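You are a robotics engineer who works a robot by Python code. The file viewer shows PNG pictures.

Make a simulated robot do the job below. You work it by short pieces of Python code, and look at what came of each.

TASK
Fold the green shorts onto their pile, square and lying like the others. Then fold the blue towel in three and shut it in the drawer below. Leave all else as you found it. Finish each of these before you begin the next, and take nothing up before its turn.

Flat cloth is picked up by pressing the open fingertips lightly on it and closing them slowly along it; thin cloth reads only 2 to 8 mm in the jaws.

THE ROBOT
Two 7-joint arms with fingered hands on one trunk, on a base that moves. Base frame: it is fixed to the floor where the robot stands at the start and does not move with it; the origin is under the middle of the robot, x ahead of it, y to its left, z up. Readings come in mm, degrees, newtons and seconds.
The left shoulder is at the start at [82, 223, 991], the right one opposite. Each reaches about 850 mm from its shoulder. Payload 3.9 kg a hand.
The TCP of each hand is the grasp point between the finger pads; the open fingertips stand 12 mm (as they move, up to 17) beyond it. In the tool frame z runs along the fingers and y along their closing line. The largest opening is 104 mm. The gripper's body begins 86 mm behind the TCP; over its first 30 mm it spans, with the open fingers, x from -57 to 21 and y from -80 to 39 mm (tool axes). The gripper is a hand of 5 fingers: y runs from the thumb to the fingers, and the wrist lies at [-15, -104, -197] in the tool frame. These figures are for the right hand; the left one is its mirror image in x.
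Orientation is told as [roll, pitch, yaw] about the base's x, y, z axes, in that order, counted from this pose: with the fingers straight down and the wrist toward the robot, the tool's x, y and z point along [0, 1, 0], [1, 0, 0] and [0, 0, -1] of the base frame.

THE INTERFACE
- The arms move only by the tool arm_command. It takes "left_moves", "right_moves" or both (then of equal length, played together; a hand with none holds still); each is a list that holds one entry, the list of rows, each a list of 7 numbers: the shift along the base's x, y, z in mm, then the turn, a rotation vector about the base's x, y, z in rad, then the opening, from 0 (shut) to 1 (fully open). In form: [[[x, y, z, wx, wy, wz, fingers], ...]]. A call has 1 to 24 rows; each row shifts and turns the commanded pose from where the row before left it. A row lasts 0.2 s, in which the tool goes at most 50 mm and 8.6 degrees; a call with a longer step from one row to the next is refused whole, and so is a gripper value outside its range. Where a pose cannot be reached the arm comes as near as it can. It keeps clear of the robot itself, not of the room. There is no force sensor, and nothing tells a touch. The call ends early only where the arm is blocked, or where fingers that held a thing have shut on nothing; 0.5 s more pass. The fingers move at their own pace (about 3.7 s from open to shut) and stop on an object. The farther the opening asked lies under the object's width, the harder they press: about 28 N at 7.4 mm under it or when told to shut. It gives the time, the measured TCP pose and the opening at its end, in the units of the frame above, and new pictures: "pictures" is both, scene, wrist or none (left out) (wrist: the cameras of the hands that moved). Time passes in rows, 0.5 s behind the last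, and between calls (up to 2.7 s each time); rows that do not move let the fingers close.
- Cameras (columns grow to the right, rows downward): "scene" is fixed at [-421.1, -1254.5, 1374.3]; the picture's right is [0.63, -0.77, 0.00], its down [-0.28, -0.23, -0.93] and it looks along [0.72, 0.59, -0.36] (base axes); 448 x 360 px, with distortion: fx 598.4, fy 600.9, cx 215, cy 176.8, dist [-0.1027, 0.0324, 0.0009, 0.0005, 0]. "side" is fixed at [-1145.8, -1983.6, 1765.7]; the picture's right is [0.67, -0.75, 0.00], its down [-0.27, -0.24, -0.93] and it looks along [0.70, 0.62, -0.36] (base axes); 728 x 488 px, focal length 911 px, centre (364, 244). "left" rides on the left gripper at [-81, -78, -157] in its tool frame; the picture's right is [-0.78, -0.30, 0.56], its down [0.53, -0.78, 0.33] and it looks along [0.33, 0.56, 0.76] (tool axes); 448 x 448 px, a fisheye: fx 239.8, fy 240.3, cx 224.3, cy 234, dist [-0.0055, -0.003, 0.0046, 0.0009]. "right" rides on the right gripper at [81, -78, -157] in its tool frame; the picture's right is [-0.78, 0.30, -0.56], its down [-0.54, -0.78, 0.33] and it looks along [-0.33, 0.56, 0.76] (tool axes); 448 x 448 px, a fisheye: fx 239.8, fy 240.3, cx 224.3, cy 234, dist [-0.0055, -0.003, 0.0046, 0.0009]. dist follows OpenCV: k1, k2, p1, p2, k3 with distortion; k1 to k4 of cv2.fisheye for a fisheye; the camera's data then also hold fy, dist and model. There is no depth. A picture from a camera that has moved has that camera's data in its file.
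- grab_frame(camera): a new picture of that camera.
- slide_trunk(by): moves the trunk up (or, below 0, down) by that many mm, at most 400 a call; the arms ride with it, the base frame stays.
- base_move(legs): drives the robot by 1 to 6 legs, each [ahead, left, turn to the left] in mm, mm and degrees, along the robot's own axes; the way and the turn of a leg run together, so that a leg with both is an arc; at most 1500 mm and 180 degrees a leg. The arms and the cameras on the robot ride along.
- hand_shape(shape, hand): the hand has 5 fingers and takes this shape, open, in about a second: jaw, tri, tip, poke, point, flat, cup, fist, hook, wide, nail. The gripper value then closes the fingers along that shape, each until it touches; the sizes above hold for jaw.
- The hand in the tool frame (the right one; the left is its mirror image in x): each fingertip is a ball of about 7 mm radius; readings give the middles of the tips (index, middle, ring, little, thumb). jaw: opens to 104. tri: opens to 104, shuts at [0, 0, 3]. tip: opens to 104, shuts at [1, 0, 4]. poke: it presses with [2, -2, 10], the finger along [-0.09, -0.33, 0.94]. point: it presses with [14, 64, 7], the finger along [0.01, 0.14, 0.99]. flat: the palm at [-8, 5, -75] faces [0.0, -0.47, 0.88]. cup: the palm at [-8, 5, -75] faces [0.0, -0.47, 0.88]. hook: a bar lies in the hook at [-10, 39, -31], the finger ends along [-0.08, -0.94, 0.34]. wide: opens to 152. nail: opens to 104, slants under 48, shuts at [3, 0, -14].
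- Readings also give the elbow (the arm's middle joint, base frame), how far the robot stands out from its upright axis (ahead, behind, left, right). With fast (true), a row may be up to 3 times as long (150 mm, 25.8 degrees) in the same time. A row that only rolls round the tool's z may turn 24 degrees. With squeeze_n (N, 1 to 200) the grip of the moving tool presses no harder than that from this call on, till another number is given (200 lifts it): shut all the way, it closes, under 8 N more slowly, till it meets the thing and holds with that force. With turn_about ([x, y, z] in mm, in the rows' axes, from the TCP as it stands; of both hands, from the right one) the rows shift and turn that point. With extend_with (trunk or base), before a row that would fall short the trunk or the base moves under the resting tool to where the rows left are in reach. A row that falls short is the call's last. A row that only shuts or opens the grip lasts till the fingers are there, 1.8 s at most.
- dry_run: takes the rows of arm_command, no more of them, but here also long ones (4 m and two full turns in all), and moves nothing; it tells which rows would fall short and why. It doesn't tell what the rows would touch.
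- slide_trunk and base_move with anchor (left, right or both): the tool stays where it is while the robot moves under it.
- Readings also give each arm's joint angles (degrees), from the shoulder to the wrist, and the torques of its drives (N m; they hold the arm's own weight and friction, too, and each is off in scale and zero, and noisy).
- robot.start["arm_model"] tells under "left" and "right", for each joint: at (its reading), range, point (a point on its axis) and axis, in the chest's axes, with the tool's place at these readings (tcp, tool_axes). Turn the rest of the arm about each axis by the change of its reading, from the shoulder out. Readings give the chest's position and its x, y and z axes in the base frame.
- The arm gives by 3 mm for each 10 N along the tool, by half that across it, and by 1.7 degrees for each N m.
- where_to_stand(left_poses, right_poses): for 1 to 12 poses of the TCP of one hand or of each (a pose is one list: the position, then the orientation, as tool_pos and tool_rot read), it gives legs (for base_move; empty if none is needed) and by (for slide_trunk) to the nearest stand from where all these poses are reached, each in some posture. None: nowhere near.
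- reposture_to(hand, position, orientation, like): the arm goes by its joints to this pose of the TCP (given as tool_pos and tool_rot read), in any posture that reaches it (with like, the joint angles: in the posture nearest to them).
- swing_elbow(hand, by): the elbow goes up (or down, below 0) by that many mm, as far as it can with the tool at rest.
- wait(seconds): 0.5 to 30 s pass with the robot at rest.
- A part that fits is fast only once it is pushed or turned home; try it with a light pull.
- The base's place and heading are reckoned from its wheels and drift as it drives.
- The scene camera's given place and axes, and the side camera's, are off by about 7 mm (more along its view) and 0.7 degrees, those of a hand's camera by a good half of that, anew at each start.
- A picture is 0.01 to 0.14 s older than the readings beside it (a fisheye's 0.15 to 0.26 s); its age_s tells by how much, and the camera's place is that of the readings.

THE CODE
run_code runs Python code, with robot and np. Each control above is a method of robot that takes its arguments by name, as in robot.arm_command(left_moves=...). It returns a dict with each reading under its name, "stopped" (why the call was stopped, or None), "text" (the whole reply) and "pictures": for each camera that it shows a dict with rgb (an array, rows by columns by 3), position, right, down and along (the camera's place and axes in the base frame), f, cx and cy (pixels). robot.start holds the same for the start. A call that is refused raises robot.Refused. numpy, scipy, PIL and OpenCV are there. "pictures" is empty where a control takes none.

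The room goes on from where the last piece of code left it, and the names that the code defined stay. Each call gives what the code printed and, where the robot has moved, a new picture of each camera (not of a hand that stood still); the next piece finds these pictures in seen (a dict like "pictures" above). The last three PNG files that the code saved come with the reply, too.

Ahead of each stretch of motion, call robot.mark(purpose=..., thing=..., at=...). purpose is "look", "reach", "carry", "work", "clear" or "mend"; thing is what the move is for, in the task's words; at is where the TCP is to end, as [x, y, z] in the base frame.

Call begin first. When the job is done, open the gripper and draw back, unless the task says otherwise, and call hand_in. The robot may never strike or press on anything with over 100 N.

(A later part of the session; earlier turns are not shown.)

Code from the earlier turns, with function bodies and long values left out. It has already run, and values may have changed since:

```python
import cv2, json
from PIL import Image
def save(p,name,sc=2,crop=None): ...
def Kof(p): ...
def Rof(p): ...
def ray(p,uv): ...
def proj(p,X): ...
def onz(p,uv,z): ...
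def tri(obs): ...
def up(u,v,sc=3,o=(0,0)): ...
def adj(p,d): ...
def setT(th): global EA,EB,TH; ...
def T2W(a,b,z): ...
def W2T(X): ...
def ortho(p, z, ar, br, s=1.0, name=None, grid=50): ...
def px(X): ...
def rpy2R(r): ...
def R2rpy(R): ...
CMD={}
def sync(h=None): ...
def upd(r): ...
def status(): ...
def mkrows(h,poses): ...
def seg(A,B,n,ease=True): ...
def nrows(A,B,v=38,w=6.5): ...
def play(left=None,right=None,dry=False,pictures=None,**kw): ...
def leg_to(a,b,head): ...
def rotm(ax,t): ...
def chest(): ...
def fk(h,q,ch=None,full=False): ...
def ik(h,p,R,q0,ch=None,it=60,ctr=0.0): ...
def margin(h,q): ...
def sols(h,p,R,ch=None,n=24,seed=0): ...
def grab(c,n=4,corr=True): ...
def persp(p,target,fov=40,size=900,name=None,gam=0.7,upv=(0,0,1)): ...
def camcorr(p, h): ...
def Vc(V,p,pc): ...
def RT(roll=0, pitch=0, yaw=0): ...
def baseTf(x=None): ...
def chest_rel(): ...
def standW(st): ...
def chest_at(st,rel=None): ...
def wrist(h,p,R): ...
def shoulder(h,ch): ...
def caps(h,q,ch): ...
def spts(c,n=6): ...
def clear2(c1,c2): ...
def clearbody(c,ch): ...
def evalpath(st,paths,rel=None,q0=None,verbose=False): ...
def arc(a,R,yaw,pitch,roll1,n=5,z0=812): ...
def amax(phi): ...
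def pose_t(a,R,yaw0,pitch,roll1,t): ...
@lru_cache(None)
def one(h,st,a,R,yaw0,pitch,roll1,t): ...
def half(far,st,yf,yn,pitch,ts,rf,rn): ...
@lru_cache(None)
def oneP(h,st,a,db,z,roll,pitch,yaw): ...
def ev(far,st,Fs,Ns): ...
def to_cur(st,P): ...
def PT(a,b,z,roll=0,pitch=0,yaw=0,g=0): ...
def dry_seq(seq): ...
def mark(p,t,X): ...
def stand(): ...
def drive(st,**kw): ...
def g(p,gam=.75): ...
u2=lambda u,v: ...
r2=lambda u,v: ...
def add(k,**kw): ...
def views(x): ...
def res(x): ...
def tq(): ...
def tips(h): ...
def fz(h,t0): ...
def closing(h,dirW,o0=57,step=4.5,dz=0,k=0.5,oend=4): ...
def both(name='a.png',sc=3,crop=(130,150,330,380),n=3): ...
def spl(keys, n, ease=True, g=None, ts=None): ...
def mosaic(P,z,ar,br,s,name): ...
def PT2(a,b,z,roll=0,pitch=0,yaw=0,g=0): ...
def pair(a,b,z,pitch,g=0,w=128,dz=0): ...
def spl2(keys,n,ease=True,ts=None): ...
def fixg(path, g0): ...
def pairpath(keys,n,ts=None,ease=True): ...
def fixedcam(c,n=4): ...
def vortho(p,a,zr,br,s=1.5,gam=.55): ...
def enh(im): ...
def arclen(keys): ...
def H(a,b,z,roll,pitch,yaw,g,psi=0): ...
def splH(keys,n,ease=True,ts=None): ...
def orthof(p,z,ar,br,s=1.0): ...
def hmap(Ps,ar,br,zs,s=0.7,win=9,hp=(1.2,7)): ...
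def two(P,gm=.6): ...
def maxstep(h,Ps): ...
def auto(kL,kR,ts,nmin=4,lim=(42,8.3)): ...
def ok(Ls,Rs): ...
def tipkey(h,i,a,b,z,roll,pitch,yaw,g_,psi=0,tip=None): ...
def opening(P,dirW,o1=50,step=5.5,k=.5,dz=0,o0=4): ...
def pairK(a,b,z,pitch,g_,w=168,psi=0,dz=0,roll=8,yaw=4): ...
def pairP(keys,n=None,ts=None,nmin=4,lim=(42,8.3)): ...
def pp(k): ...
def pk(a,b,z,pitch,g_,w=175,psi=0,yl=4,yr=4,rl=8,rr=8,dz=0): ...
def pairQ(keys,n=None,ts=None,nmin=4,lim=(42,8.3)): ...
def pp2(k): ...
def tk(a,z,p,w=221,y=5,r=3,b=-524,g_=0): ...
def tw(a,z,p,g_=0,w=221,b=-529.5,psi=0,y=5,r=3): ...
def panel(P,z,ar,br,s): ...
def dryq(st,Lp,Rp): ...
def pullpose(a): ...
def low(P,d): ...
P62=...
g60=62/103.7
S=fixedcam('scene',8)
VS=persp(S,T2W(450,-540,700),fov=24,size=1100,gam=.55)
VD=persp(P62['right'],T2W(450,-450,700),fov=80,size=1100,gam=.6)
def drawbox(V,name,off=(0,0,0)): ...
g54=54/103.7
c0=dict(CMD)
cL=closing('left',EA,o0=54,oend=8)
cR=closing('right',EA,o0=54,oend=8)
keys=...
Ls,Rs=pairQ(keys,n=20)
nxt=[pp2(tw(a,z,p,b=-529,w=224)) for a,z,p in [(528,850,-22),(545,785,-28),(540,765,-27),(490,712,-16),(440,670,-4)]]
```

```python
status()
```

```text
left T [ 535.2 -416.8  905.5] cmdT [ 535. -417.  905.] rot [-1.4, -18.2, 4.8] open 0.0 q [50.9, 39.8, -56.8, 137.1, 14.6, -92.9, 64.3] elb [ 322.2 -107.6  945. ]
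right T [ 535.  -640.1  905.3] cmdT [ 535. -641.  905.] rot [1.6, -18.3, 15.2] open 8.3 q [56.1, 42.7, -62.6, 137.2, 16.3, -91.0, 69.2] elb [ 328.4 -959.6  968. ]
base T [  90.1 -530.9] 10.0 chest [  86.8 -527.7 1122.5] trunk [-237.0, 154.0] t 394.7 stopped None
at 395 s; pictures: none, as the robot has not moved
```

```python
P66=both('a.png',sc=2,crop=(0,0,448,448),n=2)
s=grab('side',3); c=grab('scene',3)
print(s['rgb'].shape,c['rgb'].shape)
save(s['rgb'],'b.png',2); save(c['rgb'],'c.png',3)
```

```text
(488, 728, 3) (360, 448, 3)
at 395 s; pictures: a.png, b.png, c.png
```

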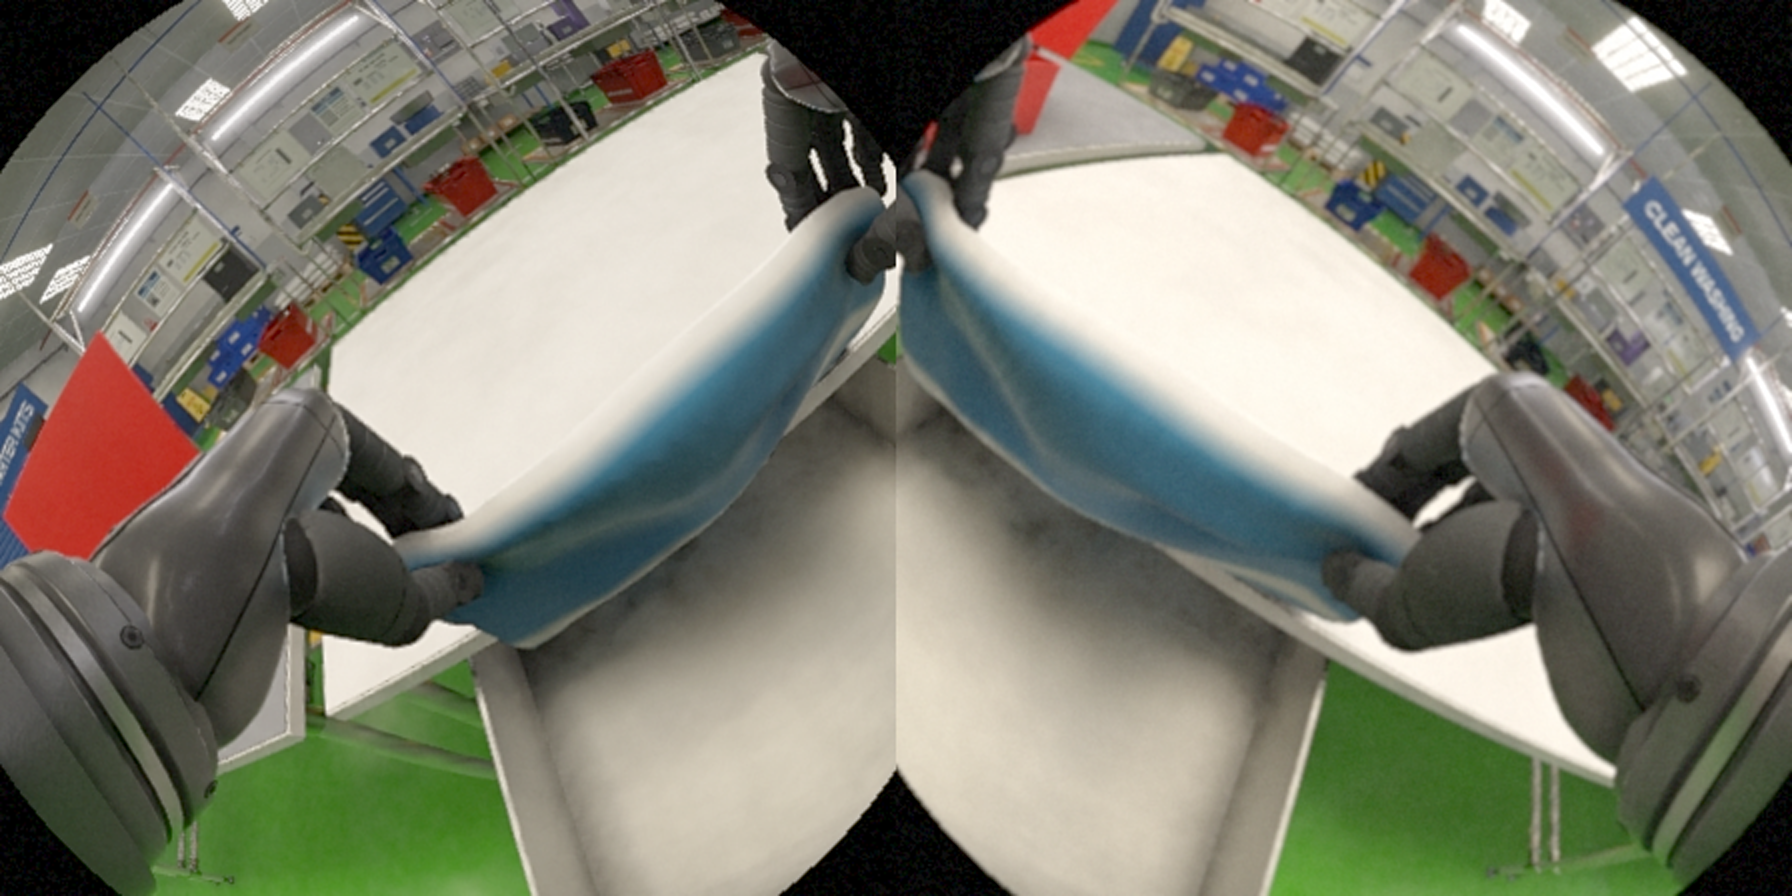

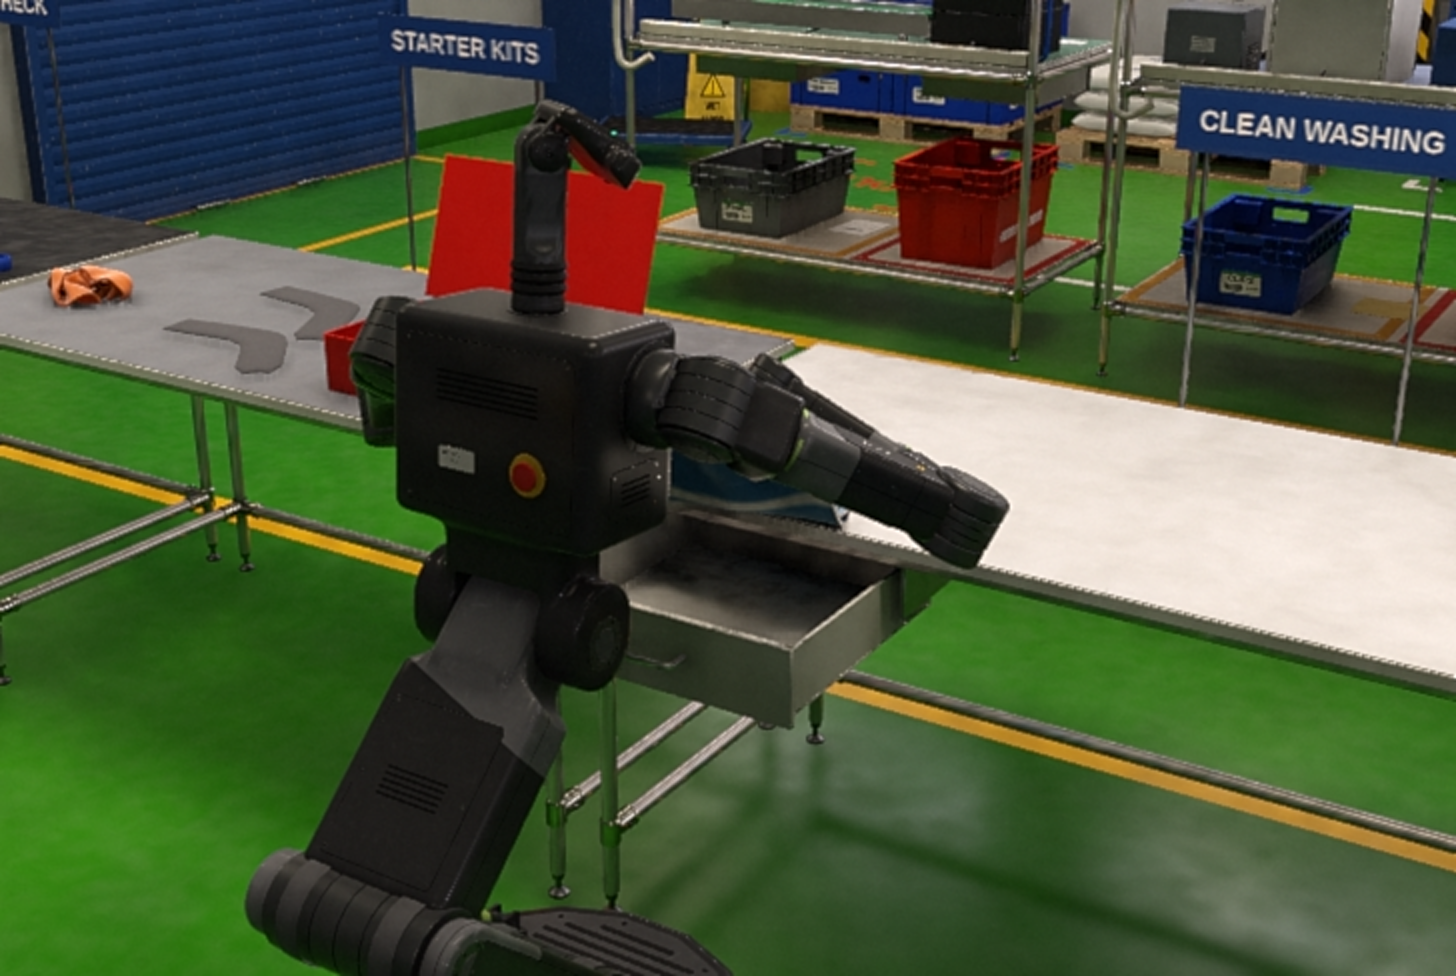

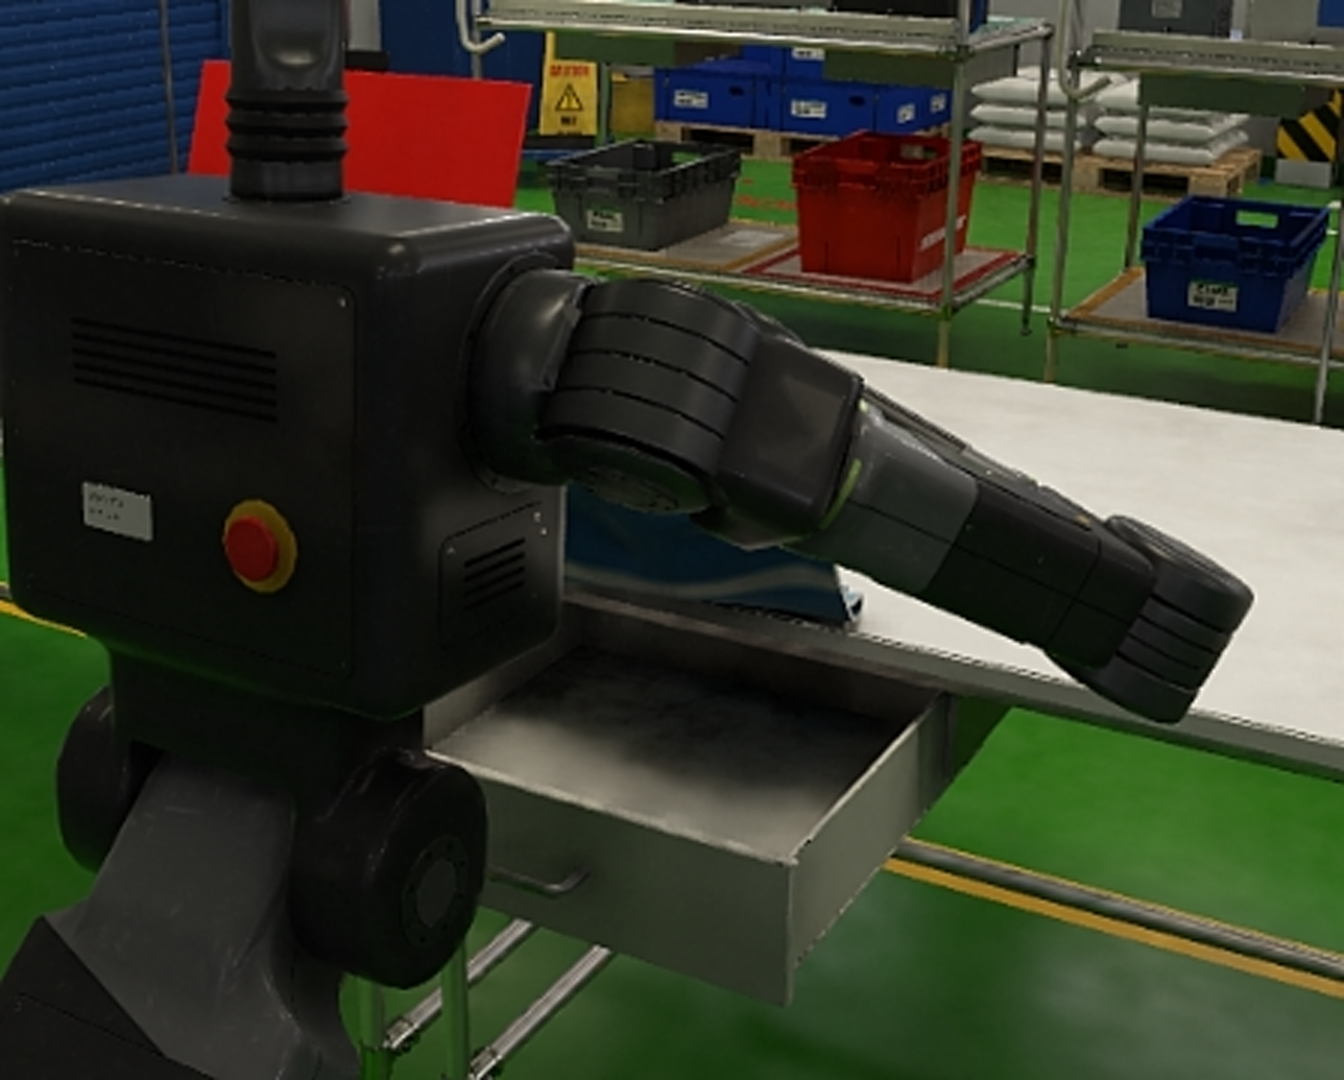

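```python
save(c['rgb'],'c.png',10,(170,150,310,230))
k0=tw(535,905,-18,b=-529,w=224)
for k1 in [(505,905,-12),(505,905,-8),(500,900,-8),(505,915,-8),(495,900,-5),(510,915,-12)]:
    Ls,Rs=pairQ([k0,tw(*k1,b=-529,w=224)])
    print(k1,len(Ls),ok(Ls,Rs))
```

```text
(505, 905, -12) 4 True
(505, 905, -8) 4 True
(500, 900, -8) 4 True
(505, 915, -8) 4 True
(495, 900, -5) 4 True
(510, 915, -12) 4 True
at 395 s; pictures: scene, side, c.png
```

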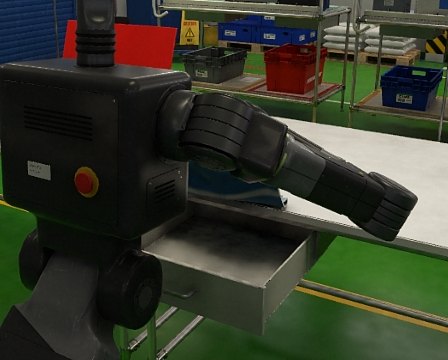

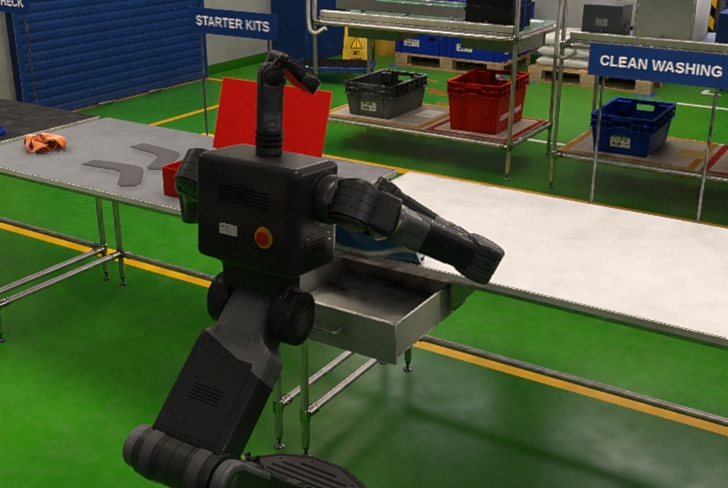

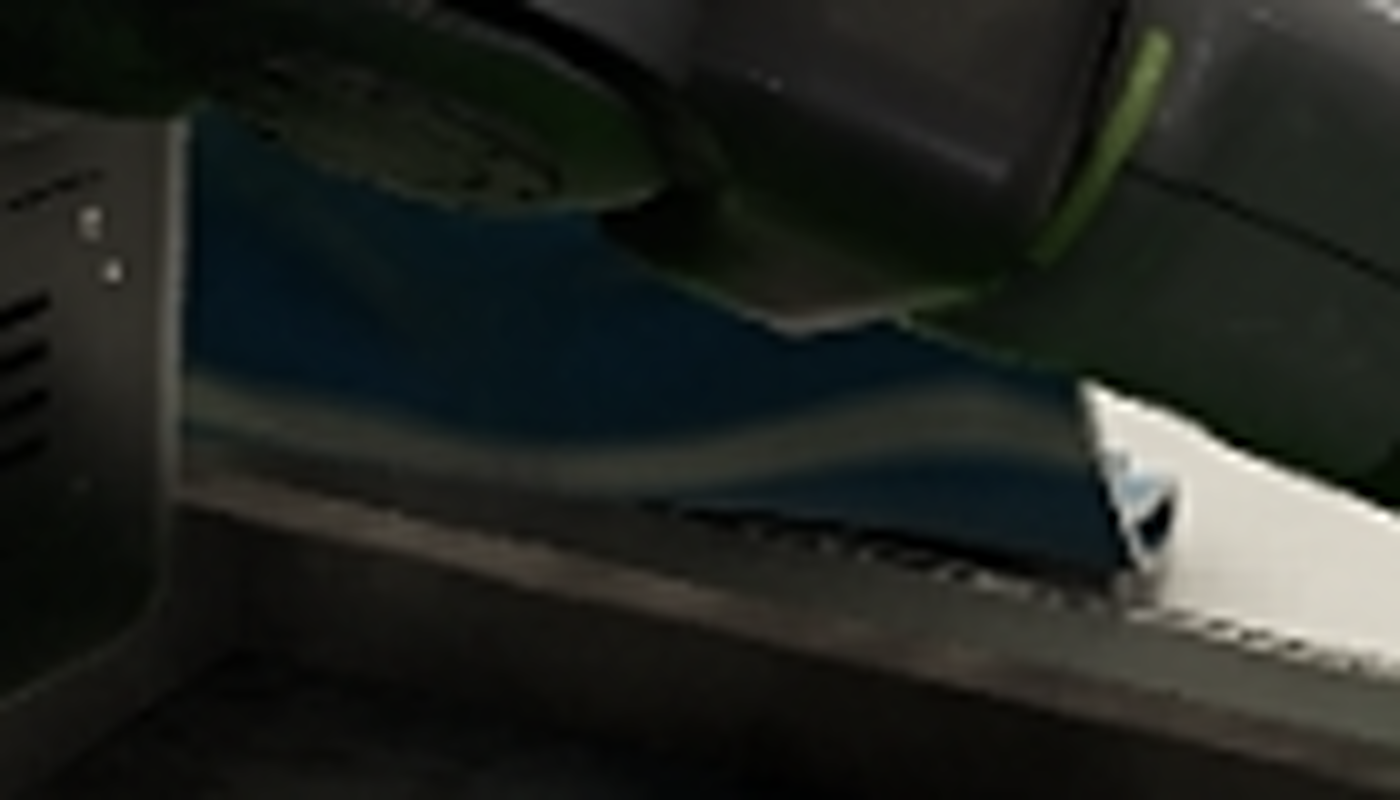

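```python
k1=tw(500,900,-8,b=-529,w=224)
Ls,Rs=pairQ([k0,k1],nmin=5)
assert ok(Ls,Rs)
mark('carry','blue towel',T2W(440,-529,672))
r=play(Ls,Rs); status()
P67=both('a.png',sc=2,crop=(0,0,448,448),n=2)
c=grab('scene',3); save(g(c,.7),'c.png',7,(130,130,330,300))
```

```text
left T [ 500.5 -416.8  900.3] cmdT [ 500. -417.  900.] rot [-2.4, -8.5, 5.0] open 0.0 q [52.7, 38.8, -54.5, 139.1, 26.6, -100.7, 65.8] elb [ 330.6 -112.1  948. ]
right T [ 500.  -640.5  899.7] cmdT [ 500. -641.  900.] rot [2.4, -8.2, 15.3] open 8.1 q [58.2, 42.1, -60.2, 139.2, 29.5, -97.6, 70.3] elb [ 335.8 -957.9  974. ]
base T [  90.1 -530.9] 10.0 chest [  87.4 -527.6 1121.2] trunk [-237.0, 154.0] t 396.6 stopped None
at 399 s; pictures: scene, right, left, side, a.png, c.png
```

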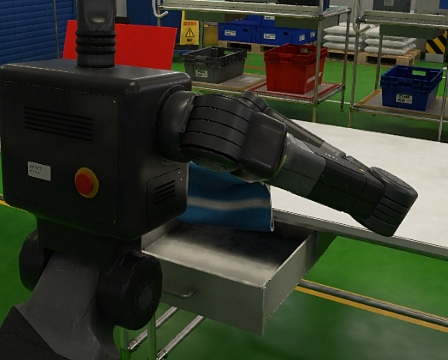

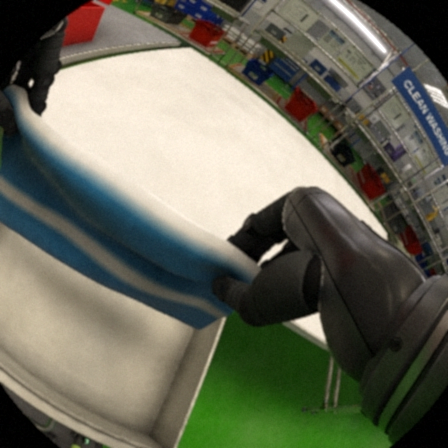

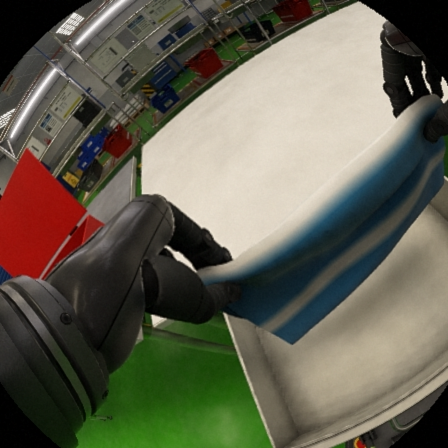

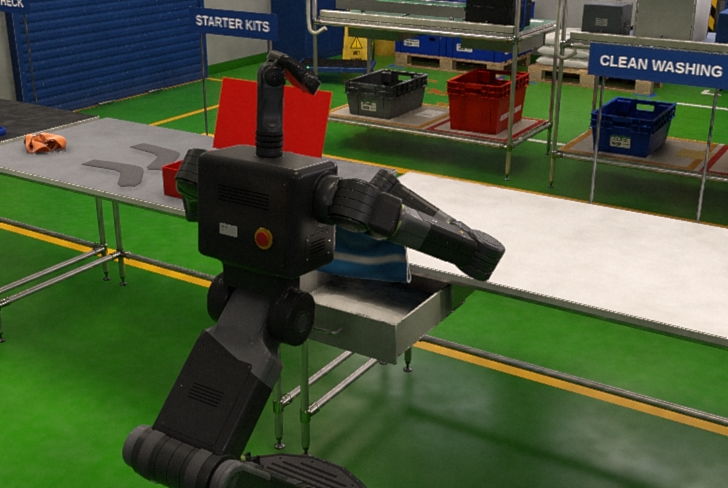

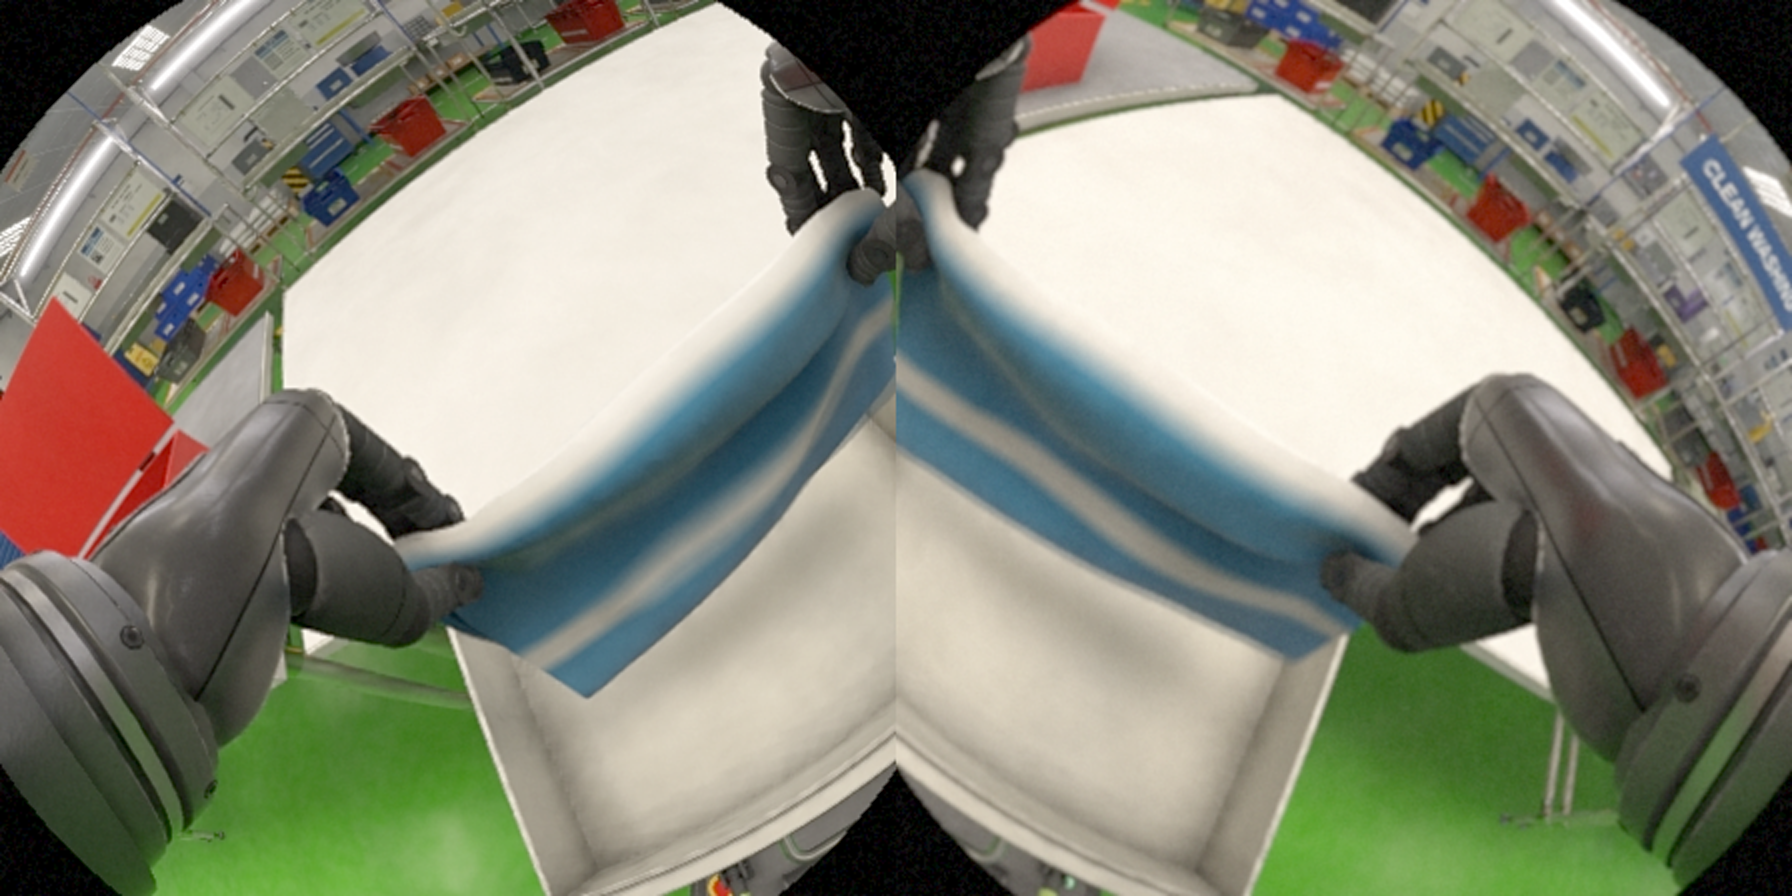

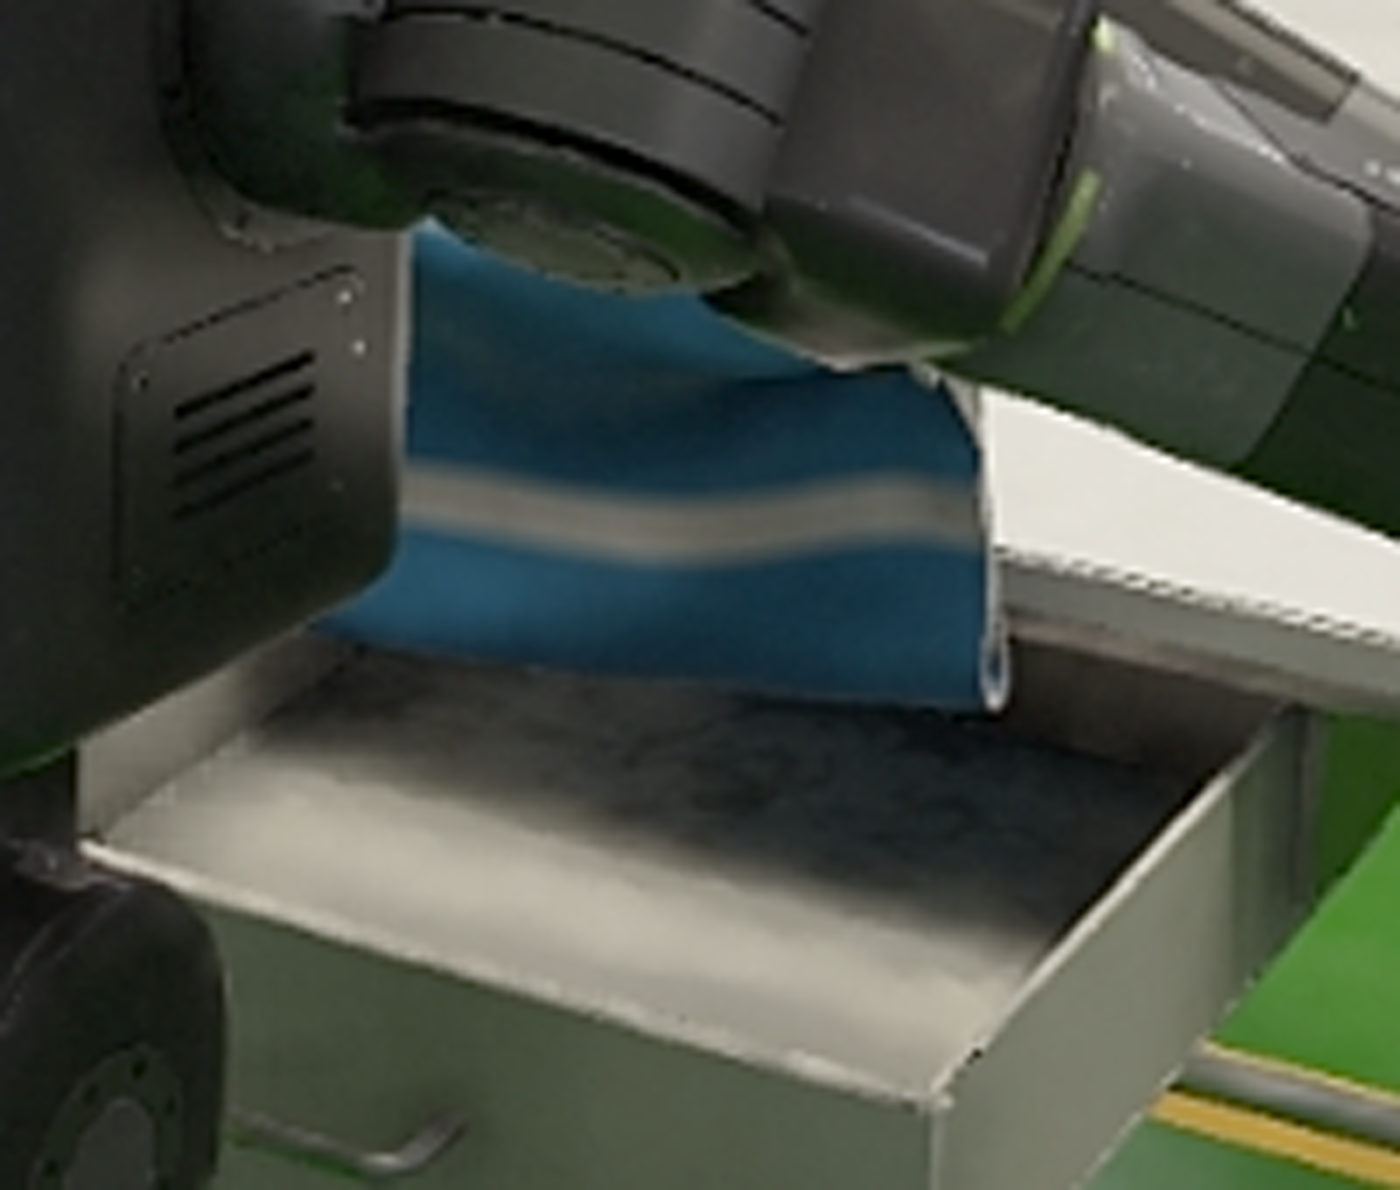

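```python
s=grab('side',3); save(g(s,.7),'b.png',12,(350,220,450,310))
save(g(c,.7),'c.png',16,(240,170,310,245))
```

```text
at 399 s; pictures: b.png, c.png
```

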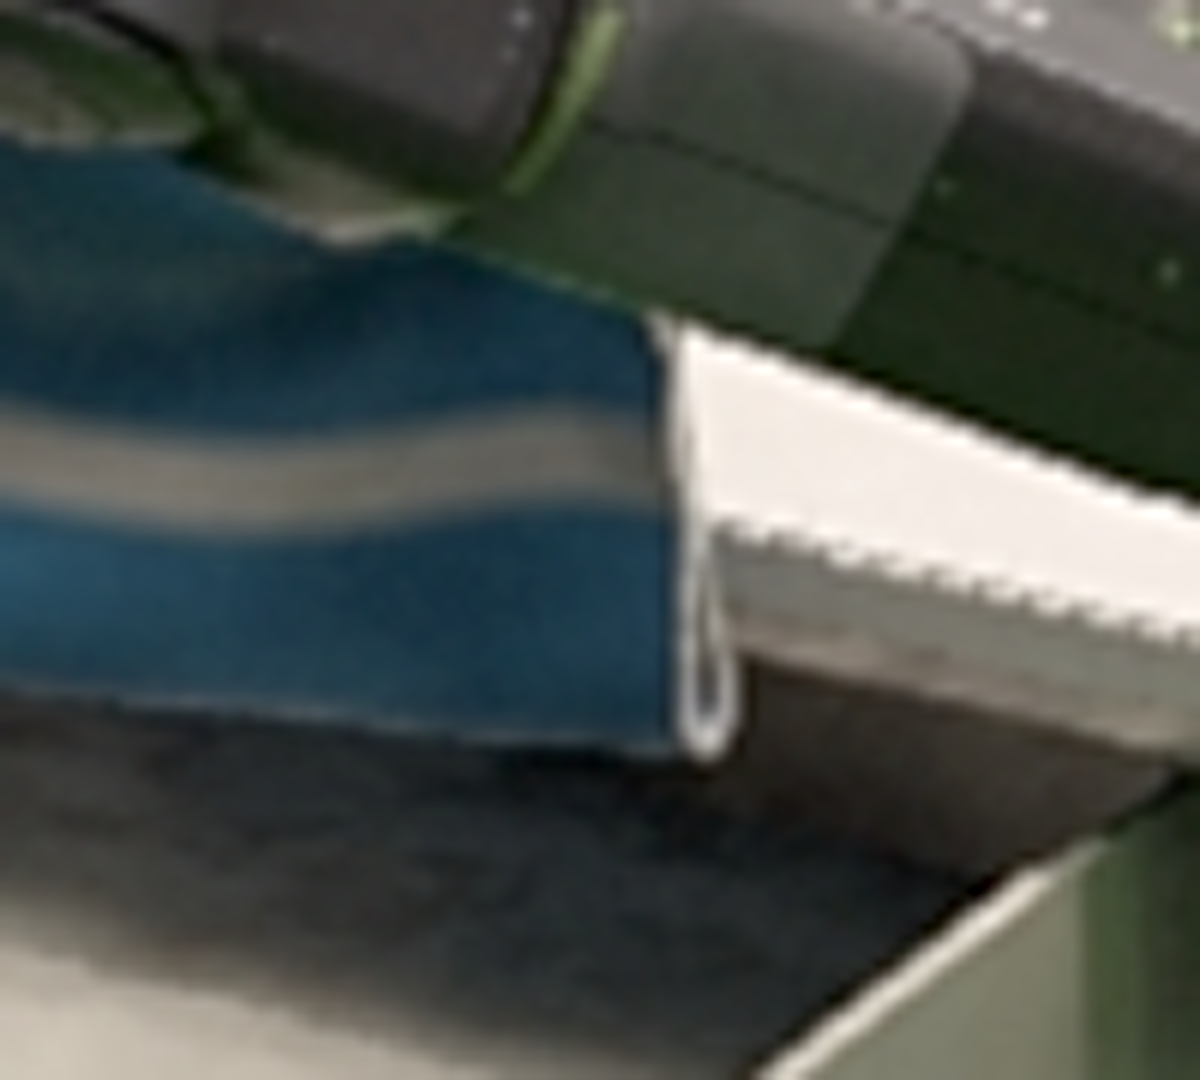

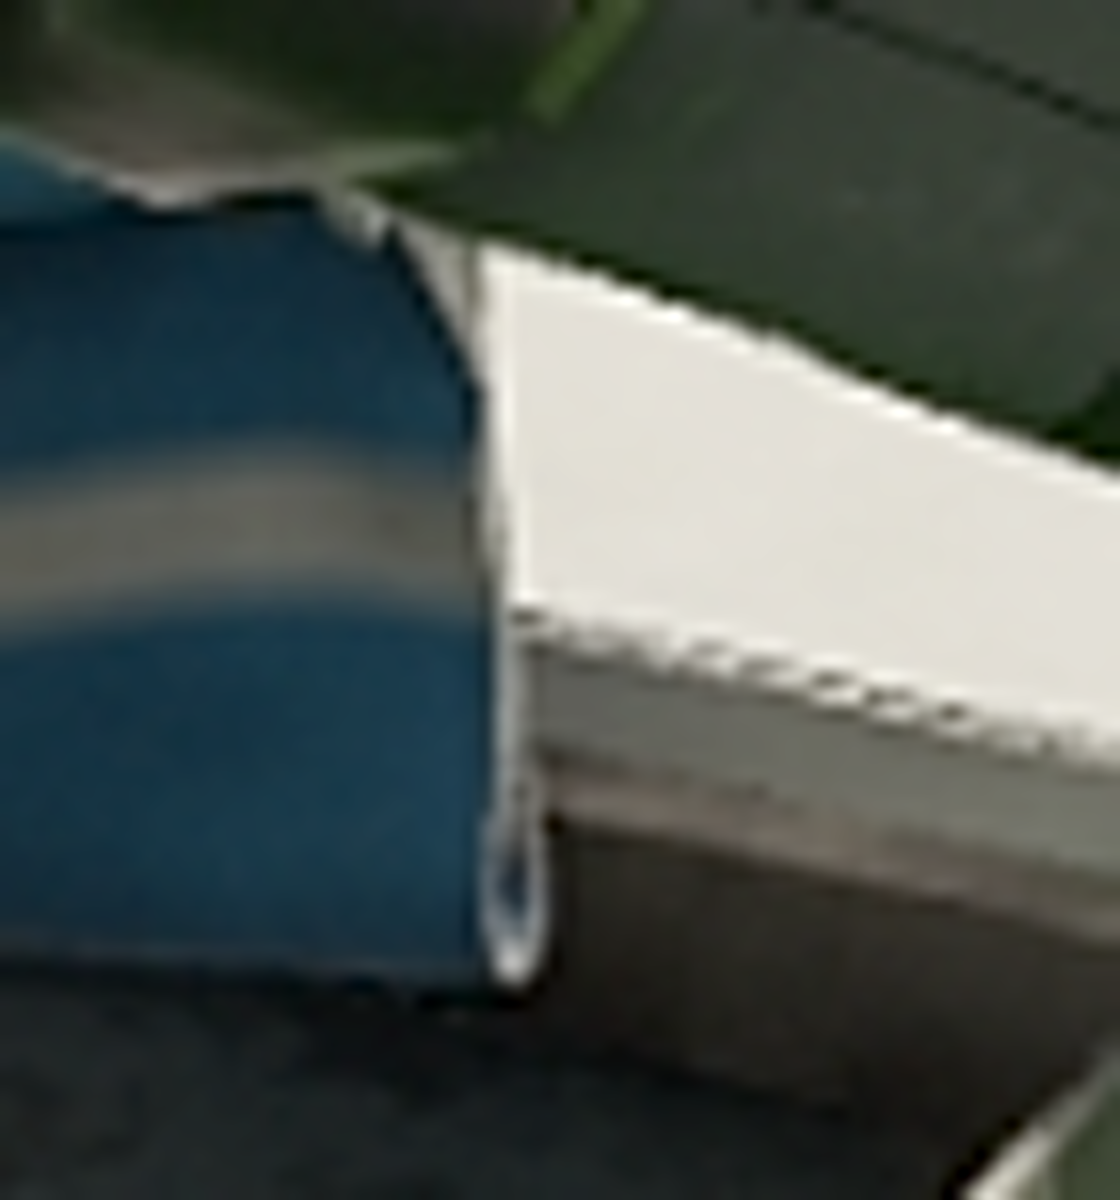

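```python
SC=fixedcam('scene'); SD=fixedcam('side')
X,e=tri([(P67['right'],(199.5,330)),(SC,(240+510/16-.5,170+988/16-.5)),(SD,(350+705/12-.5,220+762/12-.5))]); print(W2T(X),e)
# left corner: on the ray at z guesses
for z in (765,775,785): print(z,W2T(onz(P67['left'],(294,348),z)[0]),W2T(onz(P67['right'],(199.5,330),z)[0]))
keys=[k1,tw(508,850,-14,b=-529,w=224),tw(525,800,-22,b=-529,w=224),tw(530,778,-24,b=-529,w=224)]
Ls,Rs=pairQ(keys); print(len(Ls),ok(Ls,Rs))
```

```text
[ 493.9 -681.8  780.8] [array([-3.8,  0.9]), array([1.3, 0. ]), array([ 0.5, -0.9])]
765 [ 455.8 -409.   765. ] [ 503.7 -692.7  765. ]
775 [ 453.5 -411.6  775. ] [ 499.8 -688.5  775. ]
785 [ 451.3 -414.2  785. ] [ 495.9 -684.3  785. ]
4 True
at 399 s; pictures: scene, side
```

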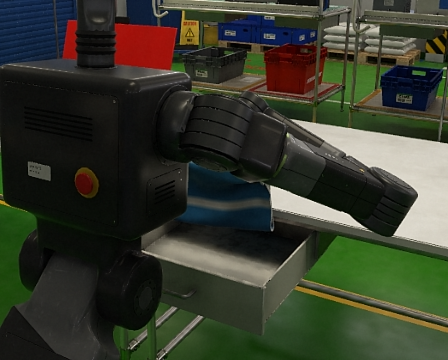

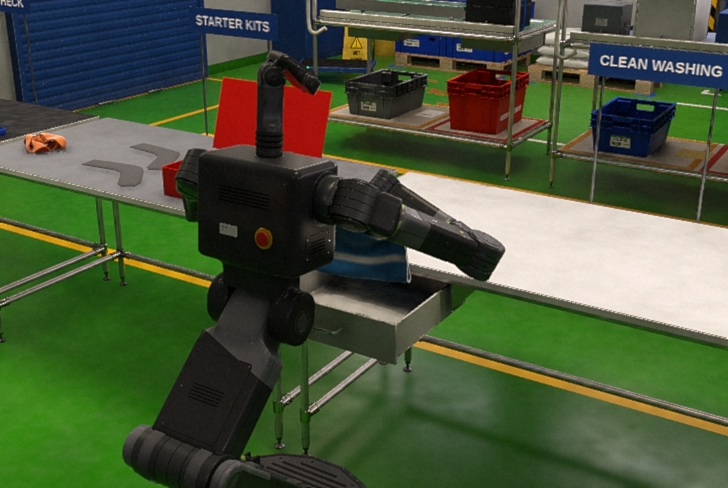

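```python
k2=tw(538,783,-27,b=-527,w=226)
keys=[k1,tw(512,850,-16,b=-528,w=225),tw(530,805,-24,b=-527,w=226),k2]
Ls,Rs=pairQ(keys,nmin=7); print(len(Ls))
assert ok(Ls,Rs)
r=play(Ls,Rs); status()
P68=both('a.png',sc=2,crop=(0,0,448,448),n=2)
c=grab('scene',3); save(g(c,.7),'c.png',7,(130,130,330,300))
```

```text
7
left T [ 537.5 -414.6  782.5] cmdT [ 538. -414.  783.] rot [-0.6, -27.3, 4.3] open 0.0 q [33.9, 43.1, -68.4, 126.6, -18.7, -71.1, 75.8] elb [254.6 -93.6 902. ]
right T [ 537.7 -638.1  782.3] cmdT [ 538. -640.  783.] rot [0.2, -27.0, 16.2] open 7.8 q [40.0, 44.0, -75.2, 126.5, -17.8, -72.9, 79.9] elb [ 272.7 -964.   918. ]
base T [  90.1 -530.9] 10.0 chest [  86.8 -527.6 1121.6] trunk [-237.0, 154.0] t 401.4 stopped None
at 402 s; pictures: scene, right, left, side, a.png, c.png
```

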